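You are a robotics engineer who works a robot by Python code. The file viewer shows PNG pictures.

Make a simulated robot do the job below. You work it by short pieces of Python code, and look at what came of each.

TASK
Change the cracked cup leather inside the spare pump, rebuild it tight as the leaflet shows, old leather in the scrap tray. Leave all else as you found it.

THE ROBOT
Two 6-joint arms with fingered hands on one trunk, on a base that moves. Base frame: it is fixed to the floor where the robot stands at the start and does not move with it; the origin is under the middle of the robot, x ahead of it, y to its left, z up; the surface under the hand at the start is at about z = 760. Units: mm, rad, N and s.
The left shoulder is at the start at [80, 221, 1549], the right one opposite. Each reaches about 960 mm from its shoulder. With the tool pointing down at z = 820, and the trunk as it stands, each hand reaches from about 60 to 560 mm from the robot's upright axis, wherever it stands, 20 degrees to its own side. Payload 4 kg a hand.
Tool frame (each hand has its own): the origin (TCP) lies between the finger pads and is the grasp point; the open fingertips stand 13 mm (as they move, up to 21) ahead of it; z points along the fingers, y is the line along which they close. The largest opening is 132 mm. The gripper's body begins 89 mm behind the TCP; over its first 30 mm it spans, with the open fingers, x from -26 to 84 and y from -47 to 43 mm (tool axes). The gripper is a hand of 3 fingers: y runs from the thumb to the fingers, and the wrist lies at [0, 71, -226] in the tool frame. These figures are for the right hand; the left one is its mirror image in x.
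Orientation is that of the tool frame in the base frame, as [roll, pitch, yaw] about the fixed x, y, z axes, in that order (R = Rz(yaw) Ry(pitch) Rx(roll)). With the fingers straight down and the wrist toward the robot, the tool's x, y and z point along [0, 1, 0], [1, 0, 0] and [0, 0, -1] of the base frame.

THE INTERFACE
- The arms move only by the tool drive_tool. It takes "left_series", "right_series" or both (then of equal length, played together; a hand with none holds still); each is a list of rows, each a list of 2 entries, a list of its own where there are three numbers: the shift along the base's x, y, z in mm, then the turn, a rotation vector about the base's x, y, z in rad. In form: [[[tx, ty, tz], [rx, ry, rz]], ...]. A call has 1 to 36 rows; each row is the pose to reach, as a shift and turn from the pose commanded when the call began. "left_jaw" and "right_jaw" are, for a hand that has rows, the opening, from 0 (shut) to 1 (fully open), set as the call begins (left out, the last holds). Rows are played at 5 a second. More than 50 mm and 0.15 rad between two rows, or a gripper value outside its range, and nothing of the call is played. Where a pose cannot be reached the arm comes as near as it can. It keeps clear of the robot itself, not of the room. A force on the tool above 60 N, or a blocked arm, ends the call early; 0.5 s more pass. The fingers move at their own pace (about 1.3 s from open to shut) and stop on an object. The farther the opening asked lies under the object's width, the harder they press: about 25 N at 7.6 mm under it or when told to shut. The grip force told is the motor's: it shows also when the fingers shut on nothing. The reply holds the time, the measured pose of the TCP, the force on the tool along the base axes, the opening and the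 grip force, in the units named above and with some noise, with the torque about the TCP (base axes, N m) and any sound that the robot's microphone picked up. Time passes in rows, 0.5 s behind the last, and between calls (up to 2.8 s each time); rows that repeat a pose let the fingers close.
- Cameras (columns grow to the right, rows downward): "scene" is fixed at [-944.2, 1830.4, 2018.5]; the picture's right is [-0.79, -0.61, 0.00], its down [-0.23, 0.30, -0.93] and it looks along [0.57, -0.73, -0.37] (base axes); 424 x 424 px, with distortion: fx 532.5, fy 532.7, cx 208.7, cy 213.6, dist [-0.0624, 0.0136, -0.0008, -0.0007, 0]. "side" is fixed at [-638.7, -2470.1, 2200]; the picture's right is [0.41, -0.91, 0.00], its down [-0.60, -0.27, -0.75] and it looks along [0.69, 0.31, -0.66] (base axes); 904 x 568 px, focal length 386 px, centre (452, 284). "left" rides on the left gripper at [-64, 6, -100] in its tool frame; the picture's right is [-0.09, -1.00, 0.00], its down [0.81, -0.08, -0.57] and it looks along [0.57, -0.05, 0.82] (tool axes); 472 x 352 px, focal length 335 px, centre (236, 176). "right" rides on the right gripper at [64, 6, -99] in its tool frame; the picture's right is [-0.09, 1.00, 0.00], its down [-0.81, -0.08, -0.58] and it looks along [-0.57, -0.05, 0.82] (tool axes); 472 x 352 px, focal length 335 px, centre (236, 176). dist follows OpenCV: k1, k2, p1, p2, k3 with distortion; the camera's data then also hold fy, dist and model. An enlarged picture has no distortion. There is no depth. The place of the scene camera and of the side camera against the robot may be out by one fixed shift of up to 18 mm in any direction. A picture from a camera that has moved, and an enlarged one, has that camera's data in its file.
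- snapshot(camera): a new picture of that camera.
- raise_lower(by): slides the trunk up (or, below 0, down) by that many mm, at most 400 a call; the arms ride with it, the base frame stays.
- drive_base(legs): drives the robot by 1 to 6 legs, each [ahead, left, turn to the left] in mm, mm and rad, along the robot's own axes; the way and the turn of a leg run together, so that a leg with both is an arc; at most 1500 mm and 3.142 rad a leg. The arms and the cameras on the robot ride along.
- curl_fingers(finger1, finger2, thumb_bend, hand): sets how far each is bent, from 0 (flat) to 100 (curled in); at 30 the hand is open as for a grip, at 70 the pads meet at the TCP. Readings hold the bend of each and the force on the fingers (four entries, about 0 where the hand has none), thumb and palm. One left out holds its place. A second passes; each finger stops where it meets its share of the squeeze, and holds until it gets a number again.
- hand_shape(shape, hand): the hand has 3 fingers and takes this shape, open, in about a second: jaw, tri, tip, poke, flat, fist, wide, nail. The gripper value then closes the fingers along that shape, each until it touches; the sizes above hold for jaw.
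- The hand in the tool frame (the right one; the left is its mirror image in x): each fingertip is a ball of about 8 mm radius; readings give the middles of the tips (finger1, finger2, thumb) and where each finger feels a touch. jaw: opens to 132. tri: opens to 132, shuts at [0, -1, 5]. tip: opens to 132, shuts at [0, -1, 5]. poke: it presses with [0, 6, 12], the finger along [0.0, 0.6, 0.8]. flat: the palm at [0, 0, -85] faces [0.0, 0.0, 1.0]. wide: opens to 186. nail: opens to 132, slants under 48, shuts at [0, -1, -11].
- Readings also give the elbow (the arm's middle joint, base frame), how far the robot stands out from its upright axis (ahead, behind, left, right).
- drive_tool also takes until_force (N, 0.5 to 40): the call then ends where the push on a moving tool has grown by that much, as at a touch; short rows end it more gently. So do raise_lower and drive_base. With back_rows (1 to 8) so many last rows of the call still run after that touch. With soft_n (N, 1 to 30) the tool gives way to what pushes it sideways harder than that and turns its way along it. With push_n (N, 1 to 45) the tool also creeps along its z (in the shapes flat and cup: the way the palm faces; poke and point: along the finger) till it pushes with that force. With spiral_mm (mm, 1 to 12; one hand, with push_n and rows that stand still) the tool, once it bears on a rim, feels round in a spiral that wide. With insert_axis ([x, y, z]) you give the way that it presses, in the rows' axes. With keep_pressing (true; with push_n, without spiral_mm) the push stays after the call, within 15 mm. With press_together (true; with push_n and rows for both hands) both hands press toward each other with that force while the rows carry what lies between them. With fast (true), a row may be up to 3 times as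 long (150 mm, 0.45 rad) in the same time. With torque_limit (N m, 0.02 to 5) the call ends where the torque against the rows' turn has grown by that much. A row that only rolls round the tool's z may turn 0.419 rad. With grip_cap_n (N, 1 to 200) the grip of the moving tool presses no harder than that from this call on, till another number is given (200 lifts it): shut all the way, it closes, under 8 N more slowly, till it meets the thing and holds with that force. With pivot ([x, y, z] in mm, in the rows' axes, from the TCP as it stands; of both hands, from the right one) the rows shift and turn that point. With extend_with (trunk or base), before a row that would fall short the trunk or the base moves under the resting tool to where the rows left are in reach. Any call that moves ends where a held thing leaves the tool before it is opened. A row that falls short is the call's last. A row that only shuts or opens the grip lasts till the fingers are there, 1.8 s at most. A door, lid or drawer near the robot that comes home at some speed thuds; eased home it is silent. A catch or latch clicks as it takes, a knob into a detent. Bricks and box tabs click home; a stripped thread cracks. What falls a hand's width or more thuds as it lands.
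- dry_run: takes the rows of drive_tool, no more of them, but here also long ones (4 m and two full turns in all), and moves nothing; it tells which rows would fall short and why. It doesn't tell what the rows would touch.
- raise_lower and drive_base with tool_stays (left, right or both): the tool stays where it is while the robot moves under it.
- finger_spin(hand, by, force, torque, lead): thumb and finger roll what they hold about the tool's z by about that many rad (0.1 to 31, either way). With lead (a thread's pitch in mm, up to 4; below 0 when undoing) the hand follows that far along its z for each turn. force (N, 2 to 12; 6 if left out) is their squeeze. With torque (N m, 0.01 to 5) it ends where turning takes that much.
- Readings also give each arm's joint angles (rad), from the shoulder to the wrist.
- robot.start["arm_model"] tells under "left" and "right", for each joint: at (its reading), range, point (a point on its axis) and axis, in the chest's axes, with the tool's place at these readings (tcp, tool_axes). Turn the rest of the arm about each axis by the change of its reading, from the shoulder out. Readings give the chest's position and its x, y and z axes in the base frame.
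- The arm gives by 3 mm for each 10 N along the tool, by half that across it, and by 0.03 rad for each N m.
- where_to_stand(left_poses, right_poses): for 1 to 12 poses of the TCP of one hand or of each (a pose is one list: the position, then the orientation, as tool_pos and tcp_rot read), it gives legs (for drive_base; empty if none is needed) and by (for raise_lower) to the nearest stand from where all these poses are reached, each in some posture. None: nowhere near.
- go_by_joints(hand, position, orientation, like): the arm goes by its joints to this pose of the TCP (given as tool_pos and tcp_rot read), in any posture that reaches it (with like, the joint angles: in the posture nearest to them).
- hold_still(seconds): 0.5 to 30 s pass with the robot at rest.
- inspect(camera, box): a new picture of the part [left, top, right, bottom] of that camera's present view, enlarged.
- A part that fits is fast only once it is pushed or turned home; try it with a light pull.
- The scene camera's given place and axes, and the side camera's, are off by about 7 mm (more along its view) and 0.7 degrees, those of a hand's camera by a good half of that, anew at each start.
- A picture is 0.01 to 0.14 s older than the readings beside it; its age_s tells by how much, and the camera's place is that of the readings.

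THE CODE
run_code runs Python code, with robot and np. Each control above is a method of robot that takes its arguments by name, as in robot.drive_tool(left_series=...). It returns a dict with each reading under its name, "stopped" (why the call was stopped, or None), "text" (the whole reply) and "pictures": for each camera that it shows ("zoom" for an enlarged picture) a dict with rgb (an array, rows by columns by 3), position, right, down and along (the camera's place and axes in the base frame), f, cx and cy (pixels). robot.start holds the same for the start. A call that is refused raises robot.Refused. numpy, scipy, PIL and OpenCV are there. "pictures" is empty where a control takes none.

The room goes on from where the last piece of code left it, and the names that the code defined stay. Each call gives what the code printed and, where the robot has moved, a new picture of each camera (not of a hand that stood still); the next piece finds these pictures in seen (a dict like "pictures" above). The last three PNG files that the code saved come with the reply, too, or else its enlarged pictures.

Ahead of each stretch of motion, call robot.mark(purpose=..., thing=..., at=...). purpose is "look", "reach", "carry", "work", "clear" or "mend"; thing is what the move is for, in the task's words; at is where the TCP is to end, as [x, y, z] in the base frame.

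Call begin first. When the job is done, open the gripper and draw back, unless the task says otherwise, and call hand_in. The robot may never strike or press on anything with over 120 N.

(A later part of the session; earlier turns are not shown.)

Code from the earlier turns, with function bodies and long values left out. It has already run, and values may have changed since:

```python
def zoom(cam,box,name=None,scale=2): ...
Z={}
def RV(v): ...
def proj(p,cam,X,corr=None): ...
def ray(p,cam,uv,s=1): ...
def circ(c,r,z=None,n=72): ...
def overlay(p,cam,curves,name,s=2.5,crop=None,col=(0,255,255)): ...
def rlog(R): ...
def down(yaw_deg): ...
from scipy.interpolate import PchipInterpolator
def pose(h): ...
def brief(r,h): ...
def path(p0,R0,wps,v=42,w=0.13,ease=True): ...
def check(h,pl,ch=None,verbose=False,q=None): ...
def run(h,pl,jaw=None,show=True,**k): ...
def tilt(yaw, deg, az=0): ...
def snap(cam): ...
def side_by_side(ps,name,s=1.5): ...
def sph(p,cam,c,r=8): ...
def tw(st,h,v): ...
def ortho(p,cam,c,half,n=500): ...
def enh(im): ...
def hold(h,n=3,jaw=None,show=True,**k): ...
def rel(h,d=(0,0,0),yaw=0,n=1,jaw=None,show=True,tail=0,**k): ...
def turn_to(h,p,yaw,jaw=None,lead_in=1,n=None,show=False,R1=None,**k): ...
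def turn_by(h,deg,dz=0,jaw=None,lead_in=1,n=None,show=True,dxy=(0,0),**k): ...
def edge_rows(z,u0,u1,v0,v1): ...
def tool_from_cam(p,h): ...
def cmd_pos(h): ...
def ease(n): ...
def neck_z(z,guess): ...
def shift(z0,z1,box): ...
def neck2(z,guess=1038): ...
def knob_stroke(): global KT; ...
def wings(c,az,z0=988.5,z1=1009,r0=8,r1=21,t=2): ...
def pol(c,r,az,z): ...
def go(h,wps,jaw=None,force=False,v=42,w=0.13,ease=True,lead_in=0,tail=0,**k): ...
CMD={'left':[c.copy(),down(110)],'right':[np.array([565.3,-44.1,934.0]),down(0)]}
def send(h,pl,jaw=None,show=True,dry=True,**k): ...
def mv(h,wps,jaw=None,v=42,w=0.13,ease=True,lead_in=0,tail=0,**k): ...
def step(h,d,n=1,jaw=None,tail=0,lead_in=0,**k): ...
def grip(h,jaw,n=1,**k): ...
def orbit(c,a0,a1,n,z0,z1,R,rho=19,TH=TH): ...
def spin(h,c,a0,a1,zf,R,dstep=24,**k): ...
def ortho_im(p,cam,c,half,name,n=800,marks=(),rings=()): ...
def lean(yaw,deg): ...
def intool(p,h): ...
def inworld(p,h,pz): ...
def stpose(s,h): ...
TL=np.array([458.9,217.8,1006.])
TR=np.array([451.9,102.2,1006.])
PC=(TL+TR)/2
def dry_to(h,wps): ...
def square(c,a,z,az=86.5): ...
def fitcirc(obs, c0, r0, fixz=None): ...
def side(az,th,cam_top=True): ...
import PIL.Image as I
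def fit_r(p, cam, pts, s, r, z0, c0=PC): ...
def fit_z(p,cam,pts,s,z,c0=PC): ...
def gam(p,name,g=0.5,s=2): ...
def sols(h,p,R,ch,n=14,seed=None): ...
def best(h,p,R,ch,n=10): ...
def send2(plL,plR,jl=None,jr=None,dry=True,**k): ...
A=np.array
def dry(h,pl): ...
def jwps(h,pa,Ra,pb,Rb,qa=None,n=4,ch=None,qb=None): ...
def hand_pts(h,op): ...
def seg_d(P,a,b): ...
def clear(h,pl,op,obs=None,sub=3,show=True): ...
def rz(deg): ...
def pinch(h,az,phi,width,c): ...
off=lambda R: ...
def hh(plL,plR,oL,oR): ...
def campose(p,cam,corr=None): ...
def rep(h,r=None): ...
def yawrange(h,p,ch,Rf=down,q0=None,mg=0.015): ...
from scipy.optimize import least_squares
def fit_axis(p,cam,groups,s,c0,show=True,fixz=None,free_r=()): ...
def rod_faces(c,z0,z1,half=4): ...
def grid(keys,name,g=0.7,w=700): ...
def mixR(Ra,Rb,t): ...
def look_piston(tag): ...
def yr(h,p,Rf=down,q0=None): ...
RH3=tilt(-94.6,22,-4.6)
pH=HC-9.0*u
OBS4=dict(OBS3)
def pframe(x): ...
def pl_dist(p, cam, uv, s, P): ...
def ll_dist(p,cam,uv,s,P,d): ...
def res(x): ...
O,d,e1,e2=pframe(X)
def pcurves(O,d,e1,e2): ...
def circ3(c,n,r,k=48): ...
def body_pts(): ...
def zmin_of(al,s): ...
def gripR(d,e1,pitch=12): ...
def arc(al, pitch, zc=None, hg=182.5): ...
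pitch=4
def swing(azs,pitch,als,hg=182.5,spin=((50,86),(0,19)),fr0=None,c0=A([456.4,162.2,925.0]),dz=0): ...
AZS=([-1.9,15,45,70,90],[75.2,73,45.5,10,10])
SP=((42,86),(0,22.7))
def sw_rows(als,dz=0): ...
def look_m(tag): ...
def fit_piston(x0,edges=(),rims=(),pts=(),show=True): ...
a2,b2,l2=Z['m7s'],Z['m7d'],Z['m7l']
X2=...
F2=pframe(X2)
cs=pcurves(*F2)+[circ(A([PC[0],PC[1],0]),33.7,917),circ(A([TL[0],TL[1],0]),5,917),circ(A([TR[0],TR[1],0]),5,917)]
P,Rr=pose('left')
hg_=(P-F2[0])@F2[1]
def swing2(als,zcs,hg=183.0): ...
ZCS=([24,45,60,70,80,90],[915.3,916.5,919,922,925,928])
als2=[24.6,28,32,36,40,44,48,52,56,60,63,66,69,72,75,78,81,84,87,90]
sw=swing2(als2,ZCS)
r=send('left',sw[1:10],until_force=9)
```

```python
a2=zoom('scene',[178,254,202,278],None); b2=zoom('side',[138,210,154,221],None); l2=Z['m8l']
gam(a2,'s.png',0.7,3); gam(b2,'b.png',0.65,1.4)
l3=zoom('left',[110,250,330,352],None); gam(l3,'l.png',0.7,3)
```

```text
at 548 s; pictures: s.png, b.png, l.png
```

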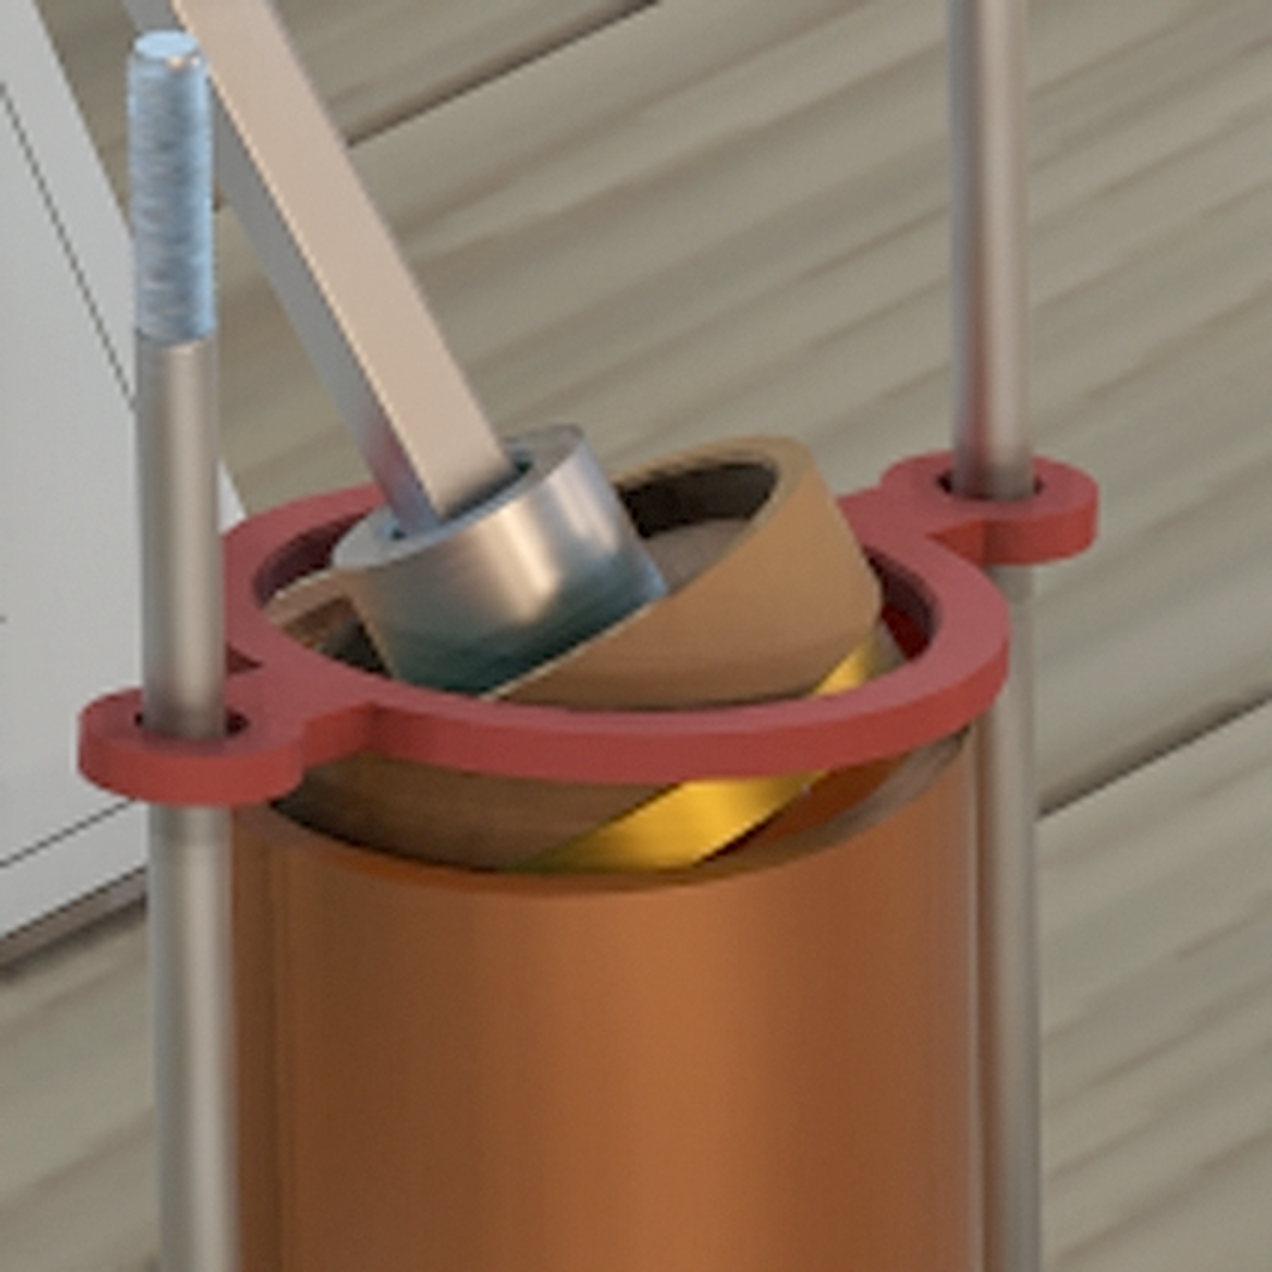

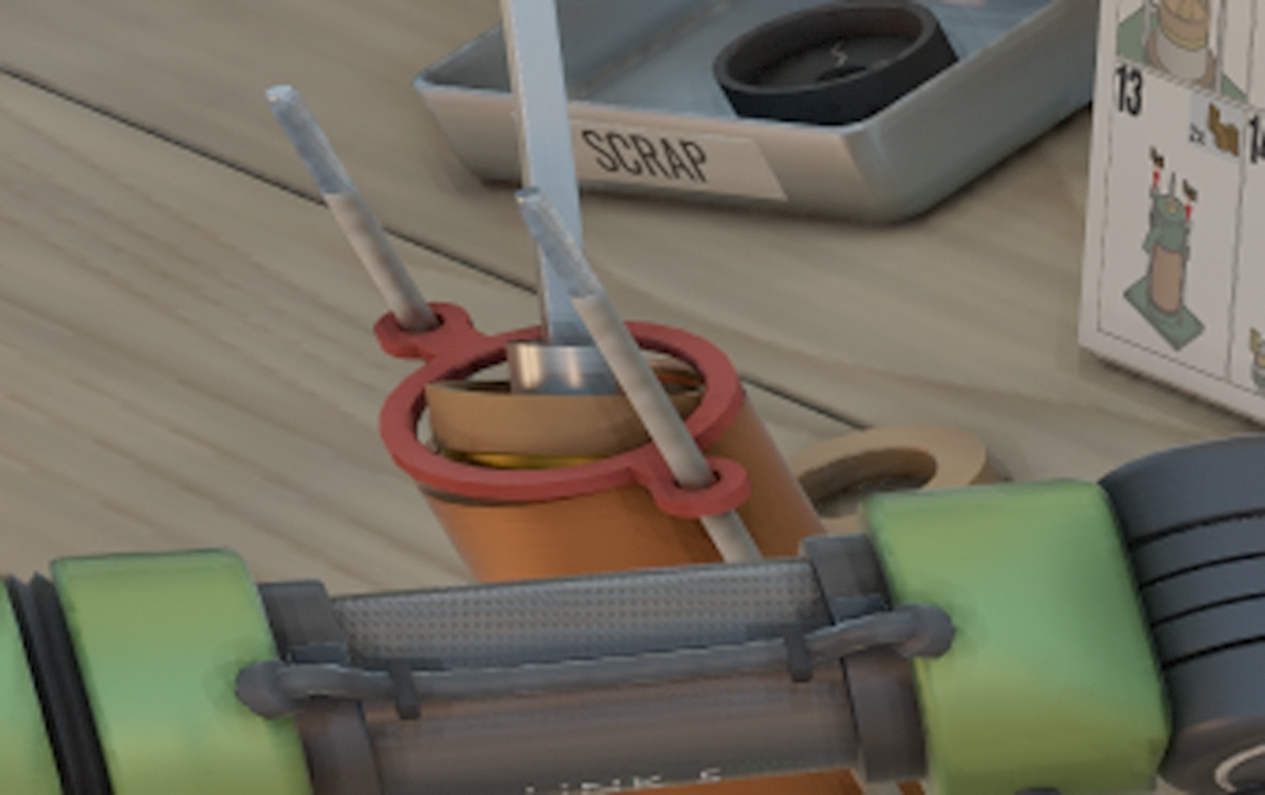

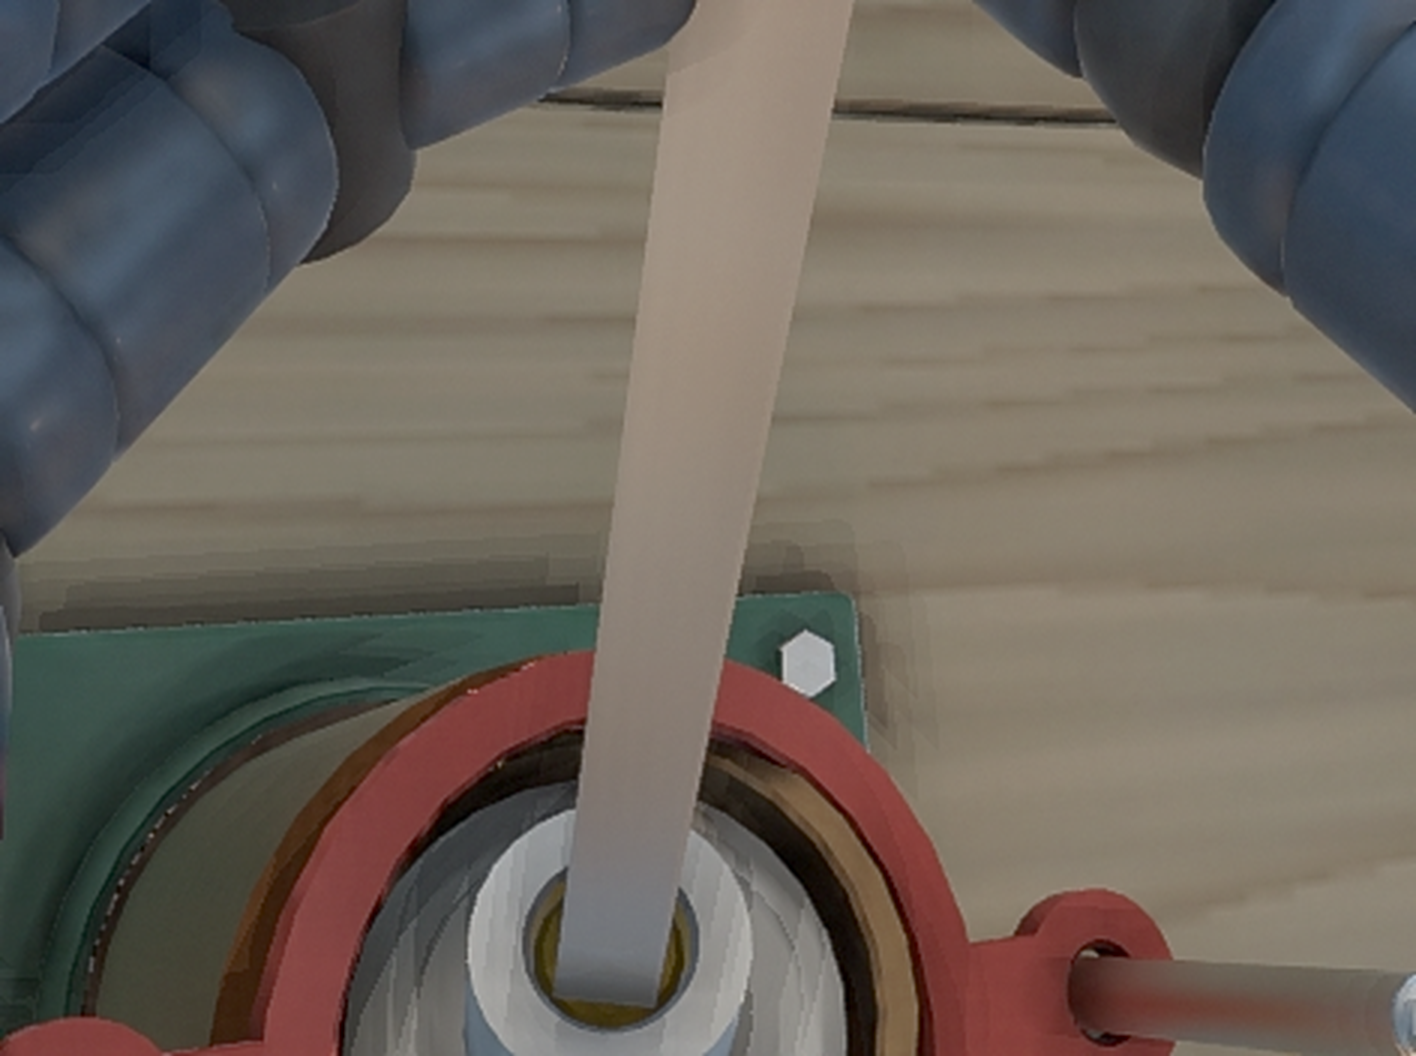

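```python
ZCS=([60,63,70,80,85,90],[916,914.8,913,909.5,906.5,903])
als3=[61,63,66,69,72,75]
sw=swing2(als3,ZCS)
r=send('left',sw[:2])
r=send('left',sw[2:],until_force=8)
print(r['left_fingertips'],r['left_touch'],r.get('heard'))
def look_n():
    global a2,b2,l3
    a2=zoom('scene',[178,254,202,278],None); b2=zoom('side',[138,210,154,221],None); l3=zoom('left',[110,220,330,352],None)
    gam(a2,'s.png',0.7,2.2); gam(b2,'b.png',0.65,1.1); gam(l3,'l.png',0.7,2)
look_n()
```

```text
t=549.2 p=[ 527.1  179.9 1067.6] cmd=[ 525.7   181.59 1068.41] yaw=77.9 dR=[ 0.06 -0.3   0.08] F=[-1.9, -0.5, -7.8] Fm=None T=[0.02, -0.01, 0.01] w=6.6 ff=[10.5, 13.9, 0.0, 0.0, 23.7, 0.1]  
t=551.1 p=[ 497.   169.5 1076.4] cmd=[ 494.89  169.01 1076.86] yaw=81.8 dR=[-0.1  -0.3   0.36] F=[-1.8, -0.3, -6.5] Fm=None T=[0.01, 0.01, -0.01] w=6.6 ff=[10.8, 13.2, 0.0, 0.1, 23.8, 0.0]  
[[-11.4, 10.8, 4.4], [11.9, 11.5, 4.0], [-0.1, -10.4, 4.7]] [[-10.9, 6.0, 3.9], [12.0, 6.5, 3.5], [0.3, -4.7, 3.9]] None
at 551 s; pictures: scene, left, side, s.png, b.png, l.png
```

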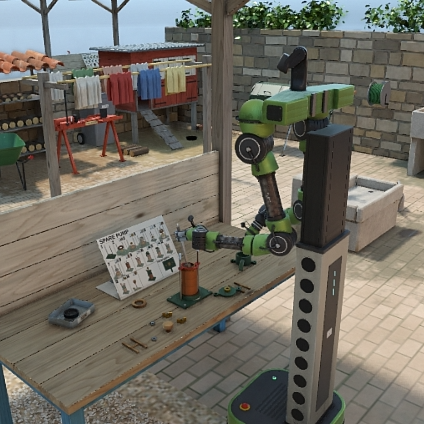

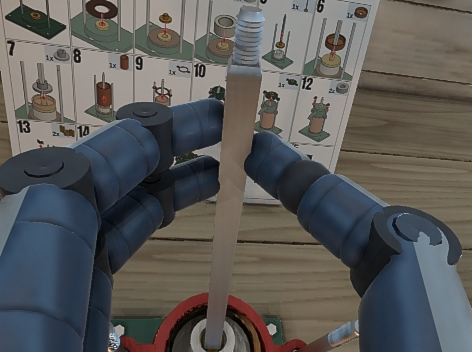

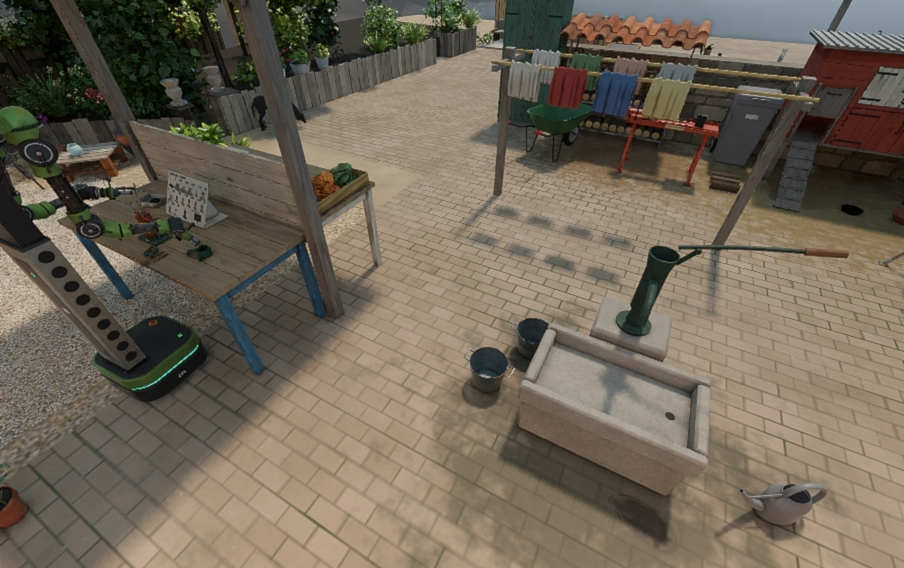

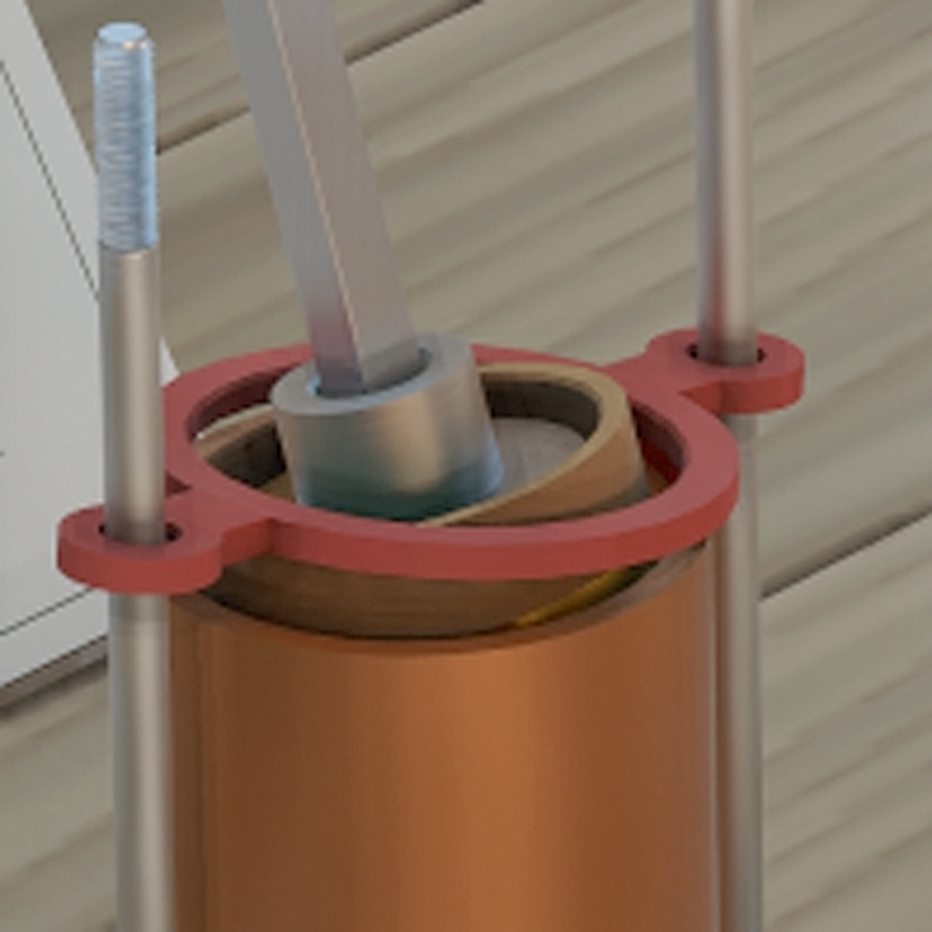

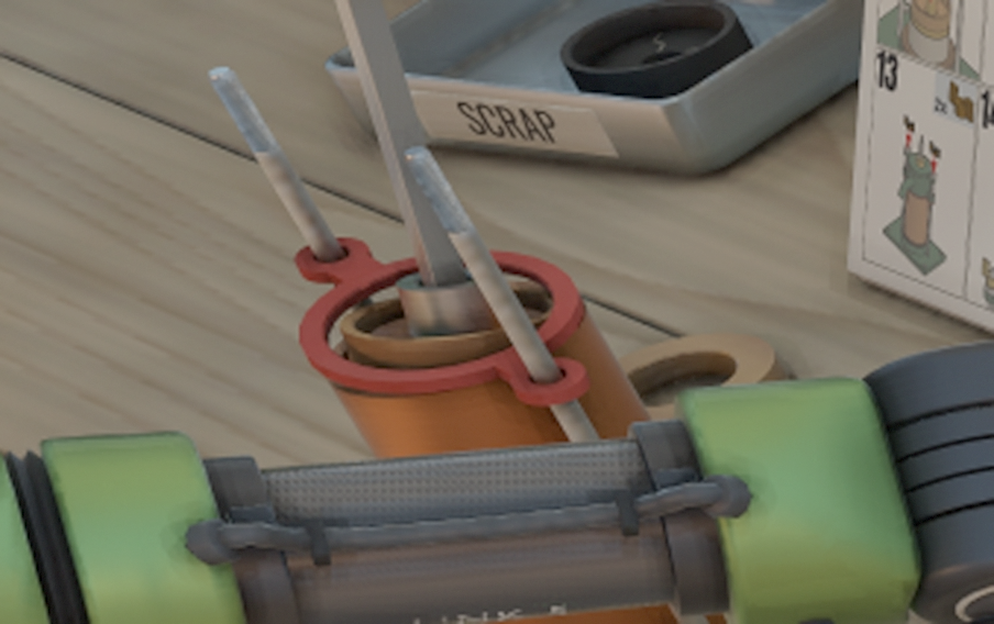

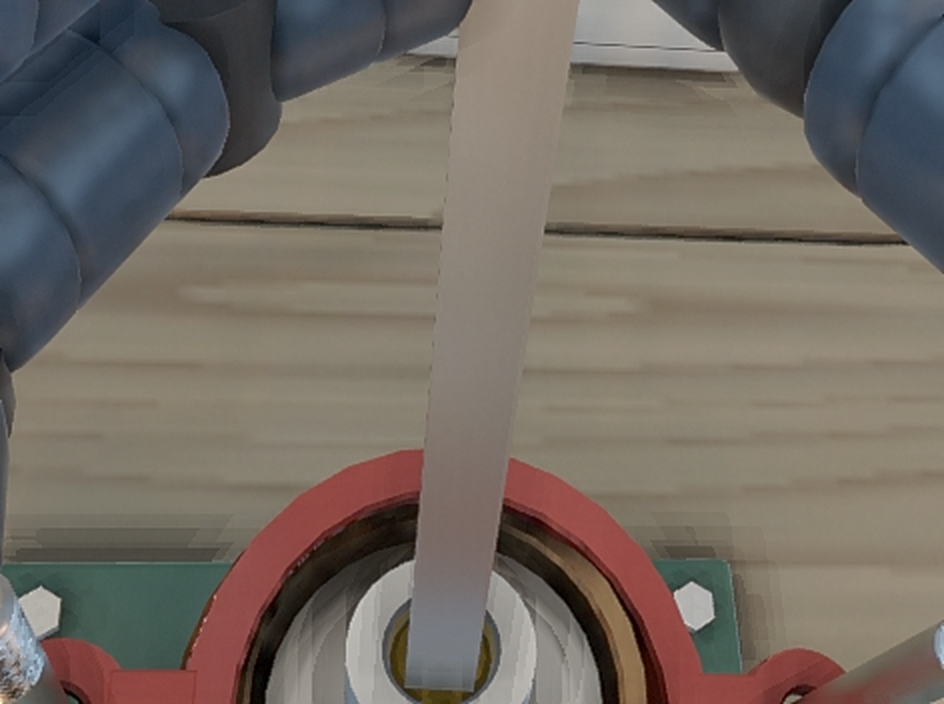

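```python
sw=swing2([78,81,84,87,90],ZCS)
pe,Re=sw[-1]; print(pe, np.round(Re,3))
pl=sw+[(A([np.interp(z,[1000,1073],[451.6,pe[0]]),np.interp(z,[1000,1073],[158.8,pe[1]]),z]),Re) for z in (1062,1047,1032,1018,1008,1003,1000,997,995)]
r=send('left',pl,until_force=6.5)
print(r['left_fingertips'],r['left_touch'],r.get('heard'))
look_n()
a=zoom('scene',[168,228,212,272],None); c=A([PC[0],PC[1],0])
overlay(a,'scene',[circ(c,4,1050.5),square(c,10,1036,86.5)],'b.png',s=2.2)
```

```text
[ 452.67  161.34 1073.6 ] [[-0.07  0.06  1.  ]
 [ 0.    1.   -0.06]
 [-1.   -0.   -0.07]]
t=556.6 p=[ 452.1  159.9 1003.7] cmd=[ 451.5   158.88 1004.58] yaw=86.5 dR=[0. 0. 0.] F=[0.0, 0.8, -3.5] Fm=None T=[0.03, -0.02, -0.02] w=6.7 ff=[11.0, 13.9, 0.0, 0.0, 24.2, 0.0] STOP stopped in row 13 (left hand): the force on the tool changed by as muc 
[[-11.4, 10.8, 4.4], [11.9, 11.5, 4.0], [-0.1, -10.4, 4.7]] [[-10.4, 6.0, 4.7], [11.2, 5.7, 4.1], [-0.8, -3.8, 3.9]] None
at 557 s; pictures: scene, left, side, s.png, l.png, b.png
```

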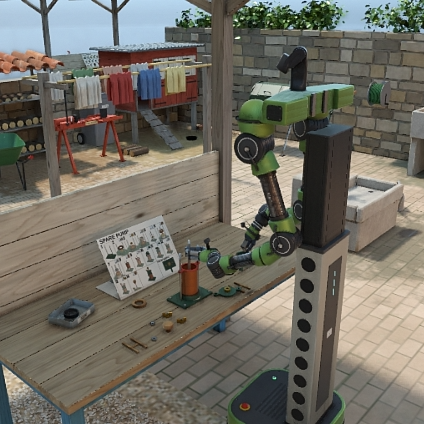

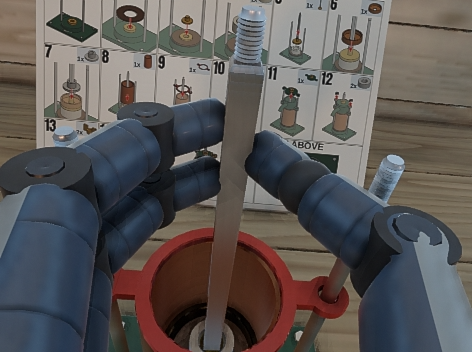

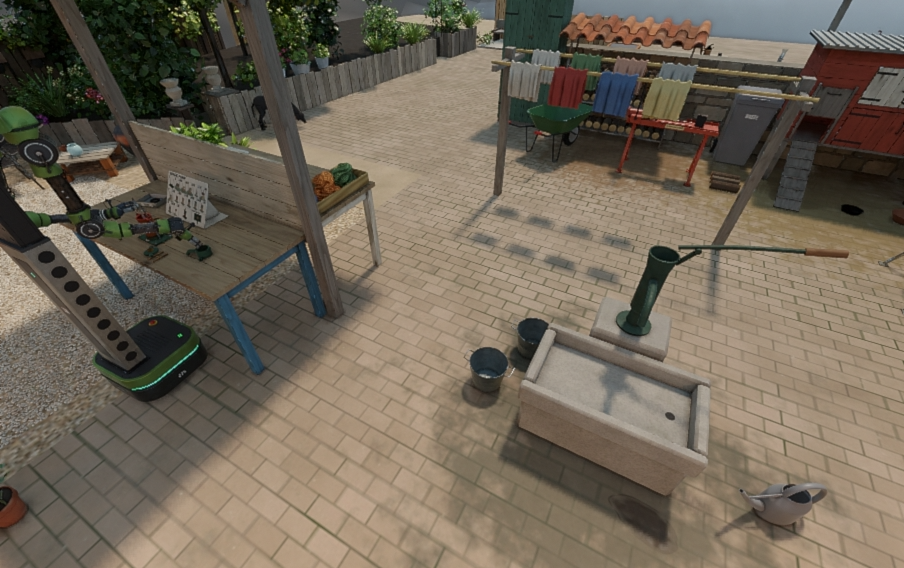

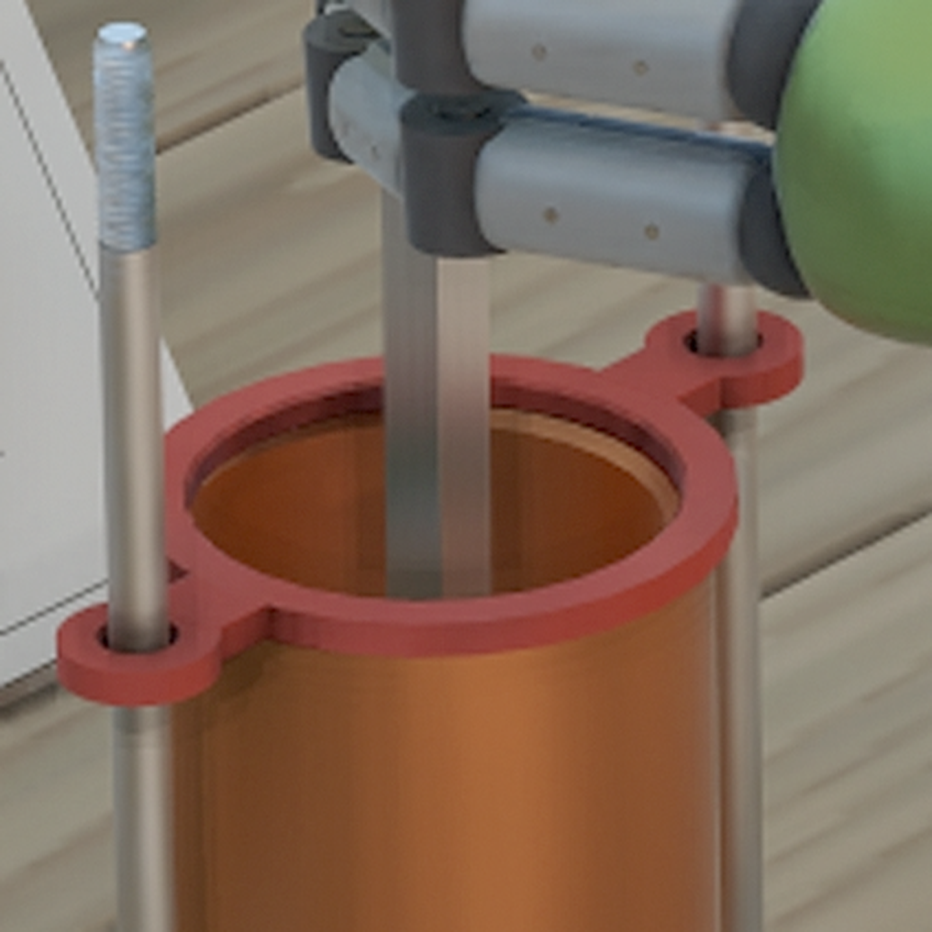

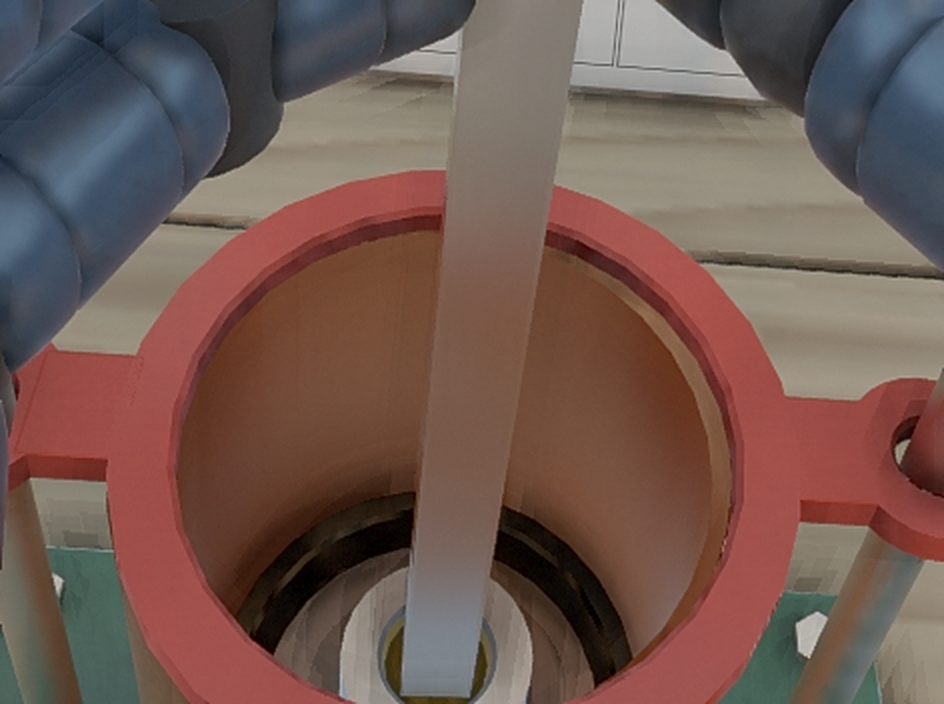

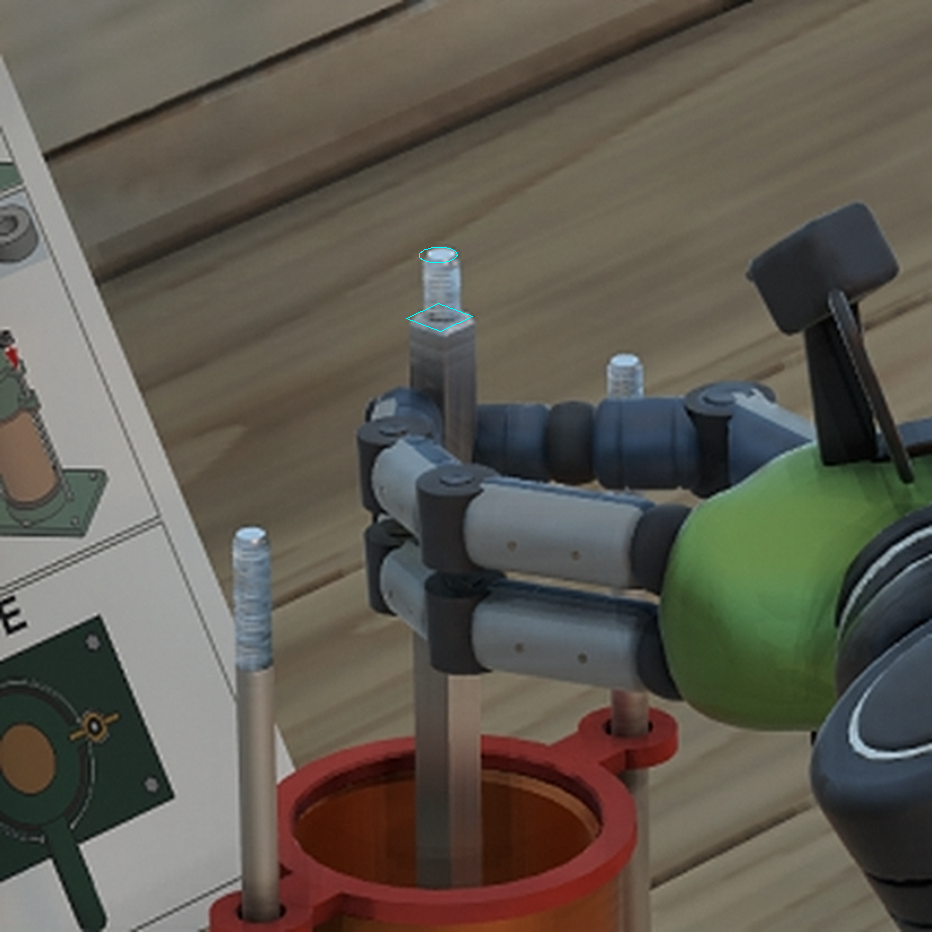

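```python
p=rod_faces(PC,925,955)
l3=zoom('left',[170,290,260,352],None); c=A([PC[0],PC[1],0])
overlay(l3,'left',[circ(c,14.2,858.7),circ(c,8.8,858.7),square(c,10,855,86.5),circ(c,32.4,845.5)],'l.png',s=2.5)
lo=Z['lpi3']; overlay(lo,'left',[circ(c,14.2,858.7),circ(c,8.8,858.7),square(c,10,855,86.5),circ(c,32.4,845.5)],'a.png',s=2.5)
p0=A([451.5,158.9,1002.5])
wL=[(A([451.5,159.5,1040]),Re),(A([453,163,1078]),mixR(Re,down(133),0.15)),(A([470,215,1085]),mixR(Re,down(133),0.52)),(A([480,300,1020]),mixR(Re,down(133),0.85)),(A([455,400,890]),down(133)),(A([436,436,815]),down(133))]
plL=[(p0,Re)]*3+path(p0,Re,wL,v=38)
print(len(plL),dry('left',plL)); check('left',plL); clear('left',plL,36,OBS4)
CMD['right'][0]=cmd_pos('right'); print(CMD['right'][0])
```

```text
[(np.float64(-7.5), np.float64(5.1)), (np.float64(-5.25), np.float64(1.2)), (np.float64(-4.25), np.float64(1.6)), (np.float64(-2.25), np.float64(1.4)), (np.float64(-0.25), np.float64(16.8)), (np.float64(0.75), np.float64(1.7)), (np.float64(5.75), np.float64(2.1)), (np.float64(6.75), np.float64(11.0)), (np.float64(7.5), np.float64(3.3)), (np.float64(10.25), np.float64(1.4))] view az 130.0
24 ok
rows 24 worst margin 0.32 end q [ 0.71  0.16  1.08  0.73 -1.3   1.38]
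{'TL': (10.1, 3), 'TR': (7.8, 2), 'barrel': (40.5, 2), 'rod': (9.7, 3), 'head': (405.0, 2)} zmin 799.0
[ 450.08 -289.88  839.  ]
at 557 s; pictures: scene, side, l.png, a.png
```

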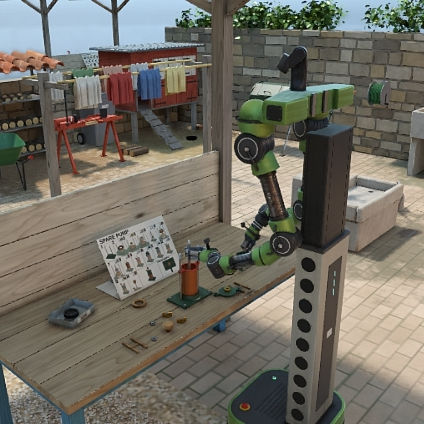

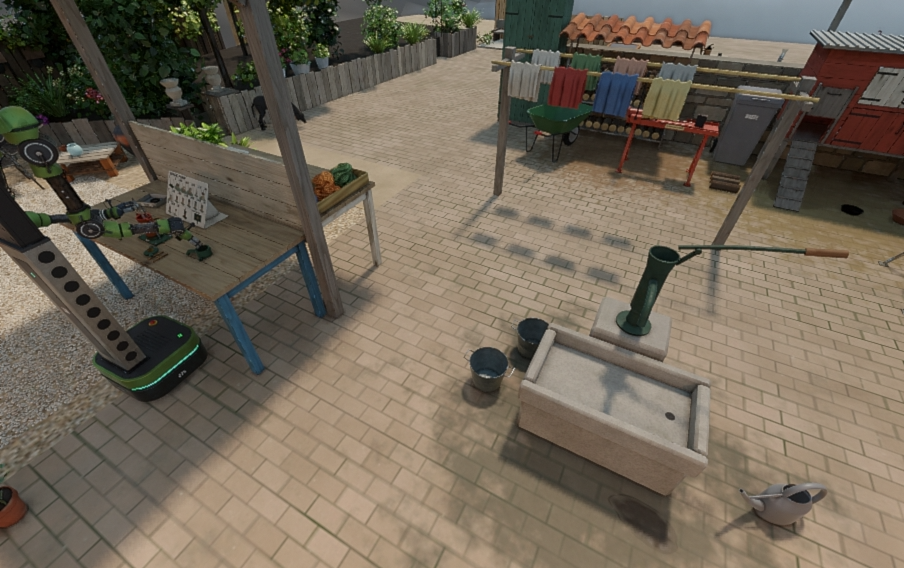

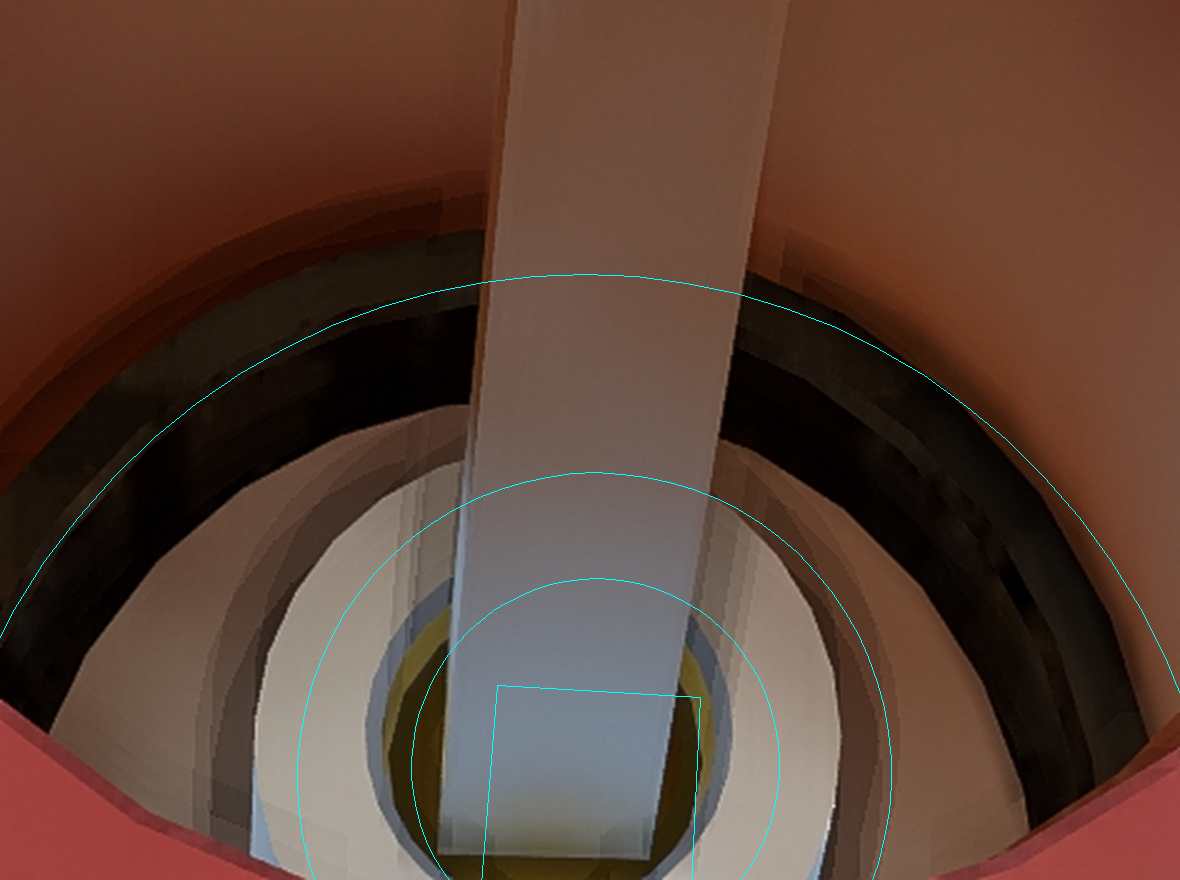

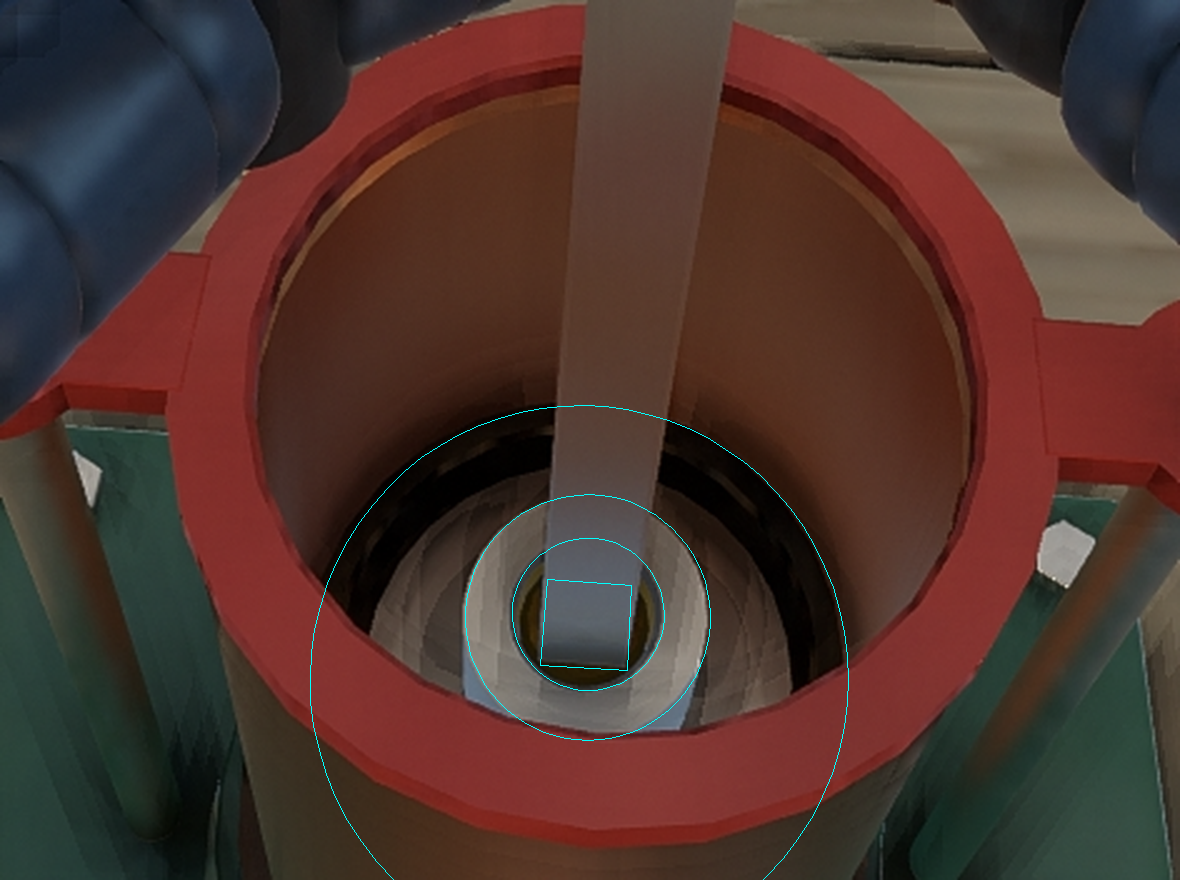

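```python
robot.mark(purpose='clear',thing='piston rod',at=[451.5,158.9,1002.5])
r=send('left',[(A([451.5,158.9,1001.5]),Re)])
r=send2([(p0,Re)]*3,[tuple(CMD['right'])]*3,jl=36,jr=104)
assert r['left_grip_width']>28 and max(r['left_finger forces'])<1 and r['right_grip_width']>60
plL=path(p0,Re,wL,v=38)
plR0=path(CMD['right'][0],CMD['right'][1],[(pH,RH3)],v=8)
plR=[tuple(CMD['right'])]*(len(plL)-len(plR0)-2)+plR0+[plR0[-1]]*2
robot.mark(purpose='reach',thing='head',at=[float(x) for x in pH])
r=send2(plL,plR)
print(r.get('heard'))
ph=snap('right'); Z['hd_r2']=ph; gam(ph,'a.png',0.6,2)
a=zoom('scene',[168,228,212,272],None); c=A([PC[0],PC[1],0])
overlay(a,'scene',[circ(c,4,1050.5),square(c,10,1036,86.5)],'s.png',s=2.2)
ps=snap('scene'); u_=proj(ps,'scene',A([[455,-290,790]]))[0]
I.fromarray(zoom('scene',[u_[0]-16,u_[1]-16,u_[0]+16,u_[1]+16],None)['rgb']).resize((800,800)).save('b.png')
```

```text
t=557.1 p=[ 452.3  159.5 1003.4] cmd=[ 451.5  158.9 1001.5] yaw=86.5 dR=[-0.05 -0.4  -0.02] F=[0.9, 1.3, 1.6] Fm=None T=[0.06, -0.05, 0.0] w=6.7 ff=[11.1, 14.3, 0.0, 0.0, 23.8, 0.0]  
left t=559.1 p=[ 451.6  158.7 1001.9] cmd=[ 451.5  158.9 1002.5] dR=[-0.14 -0.34 -0.02] F=[-1.0, 0.8, 0.5] w=36.1 ff=[0.0, 0.1, 0.0, 0.0, 0.0, 0.0]
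right t=559.1 p=[ 450.7 -291.   838.8] cmd=[ 450.08 -289.88  839.  ] dR=[0. 0. 0.] F=[0.2, -0.7, -0.5] w=105.3 ff=[0.0, 0.0, 0.1, 0.0, 0.1, 0.0]
left t=563.7 p=[434.9 438.2 818.1] cmd=[436. 436. 815.] dR=[0.35 0.09 0.06] F=[-1.1, -0.2, -0.2] w=35.9 ff=[0.1, 0.0, 0.0, 0.0, 0.0, 0.0]
right t=563.7 p=[ 452.6 -290.5  803.4] cmd=[ 452.34 -290.23  803.5 ] dR=[-0.16 -0.22 -0.1 ] F=[0.4, 0.3, 0.5] w=105.3 ff=[0.0, 0.0, 0.0, 0.1, 0.1, 0.1]
None
at 564 s; pictures: scene, right, left, side, a.png, s.png, b.png
```

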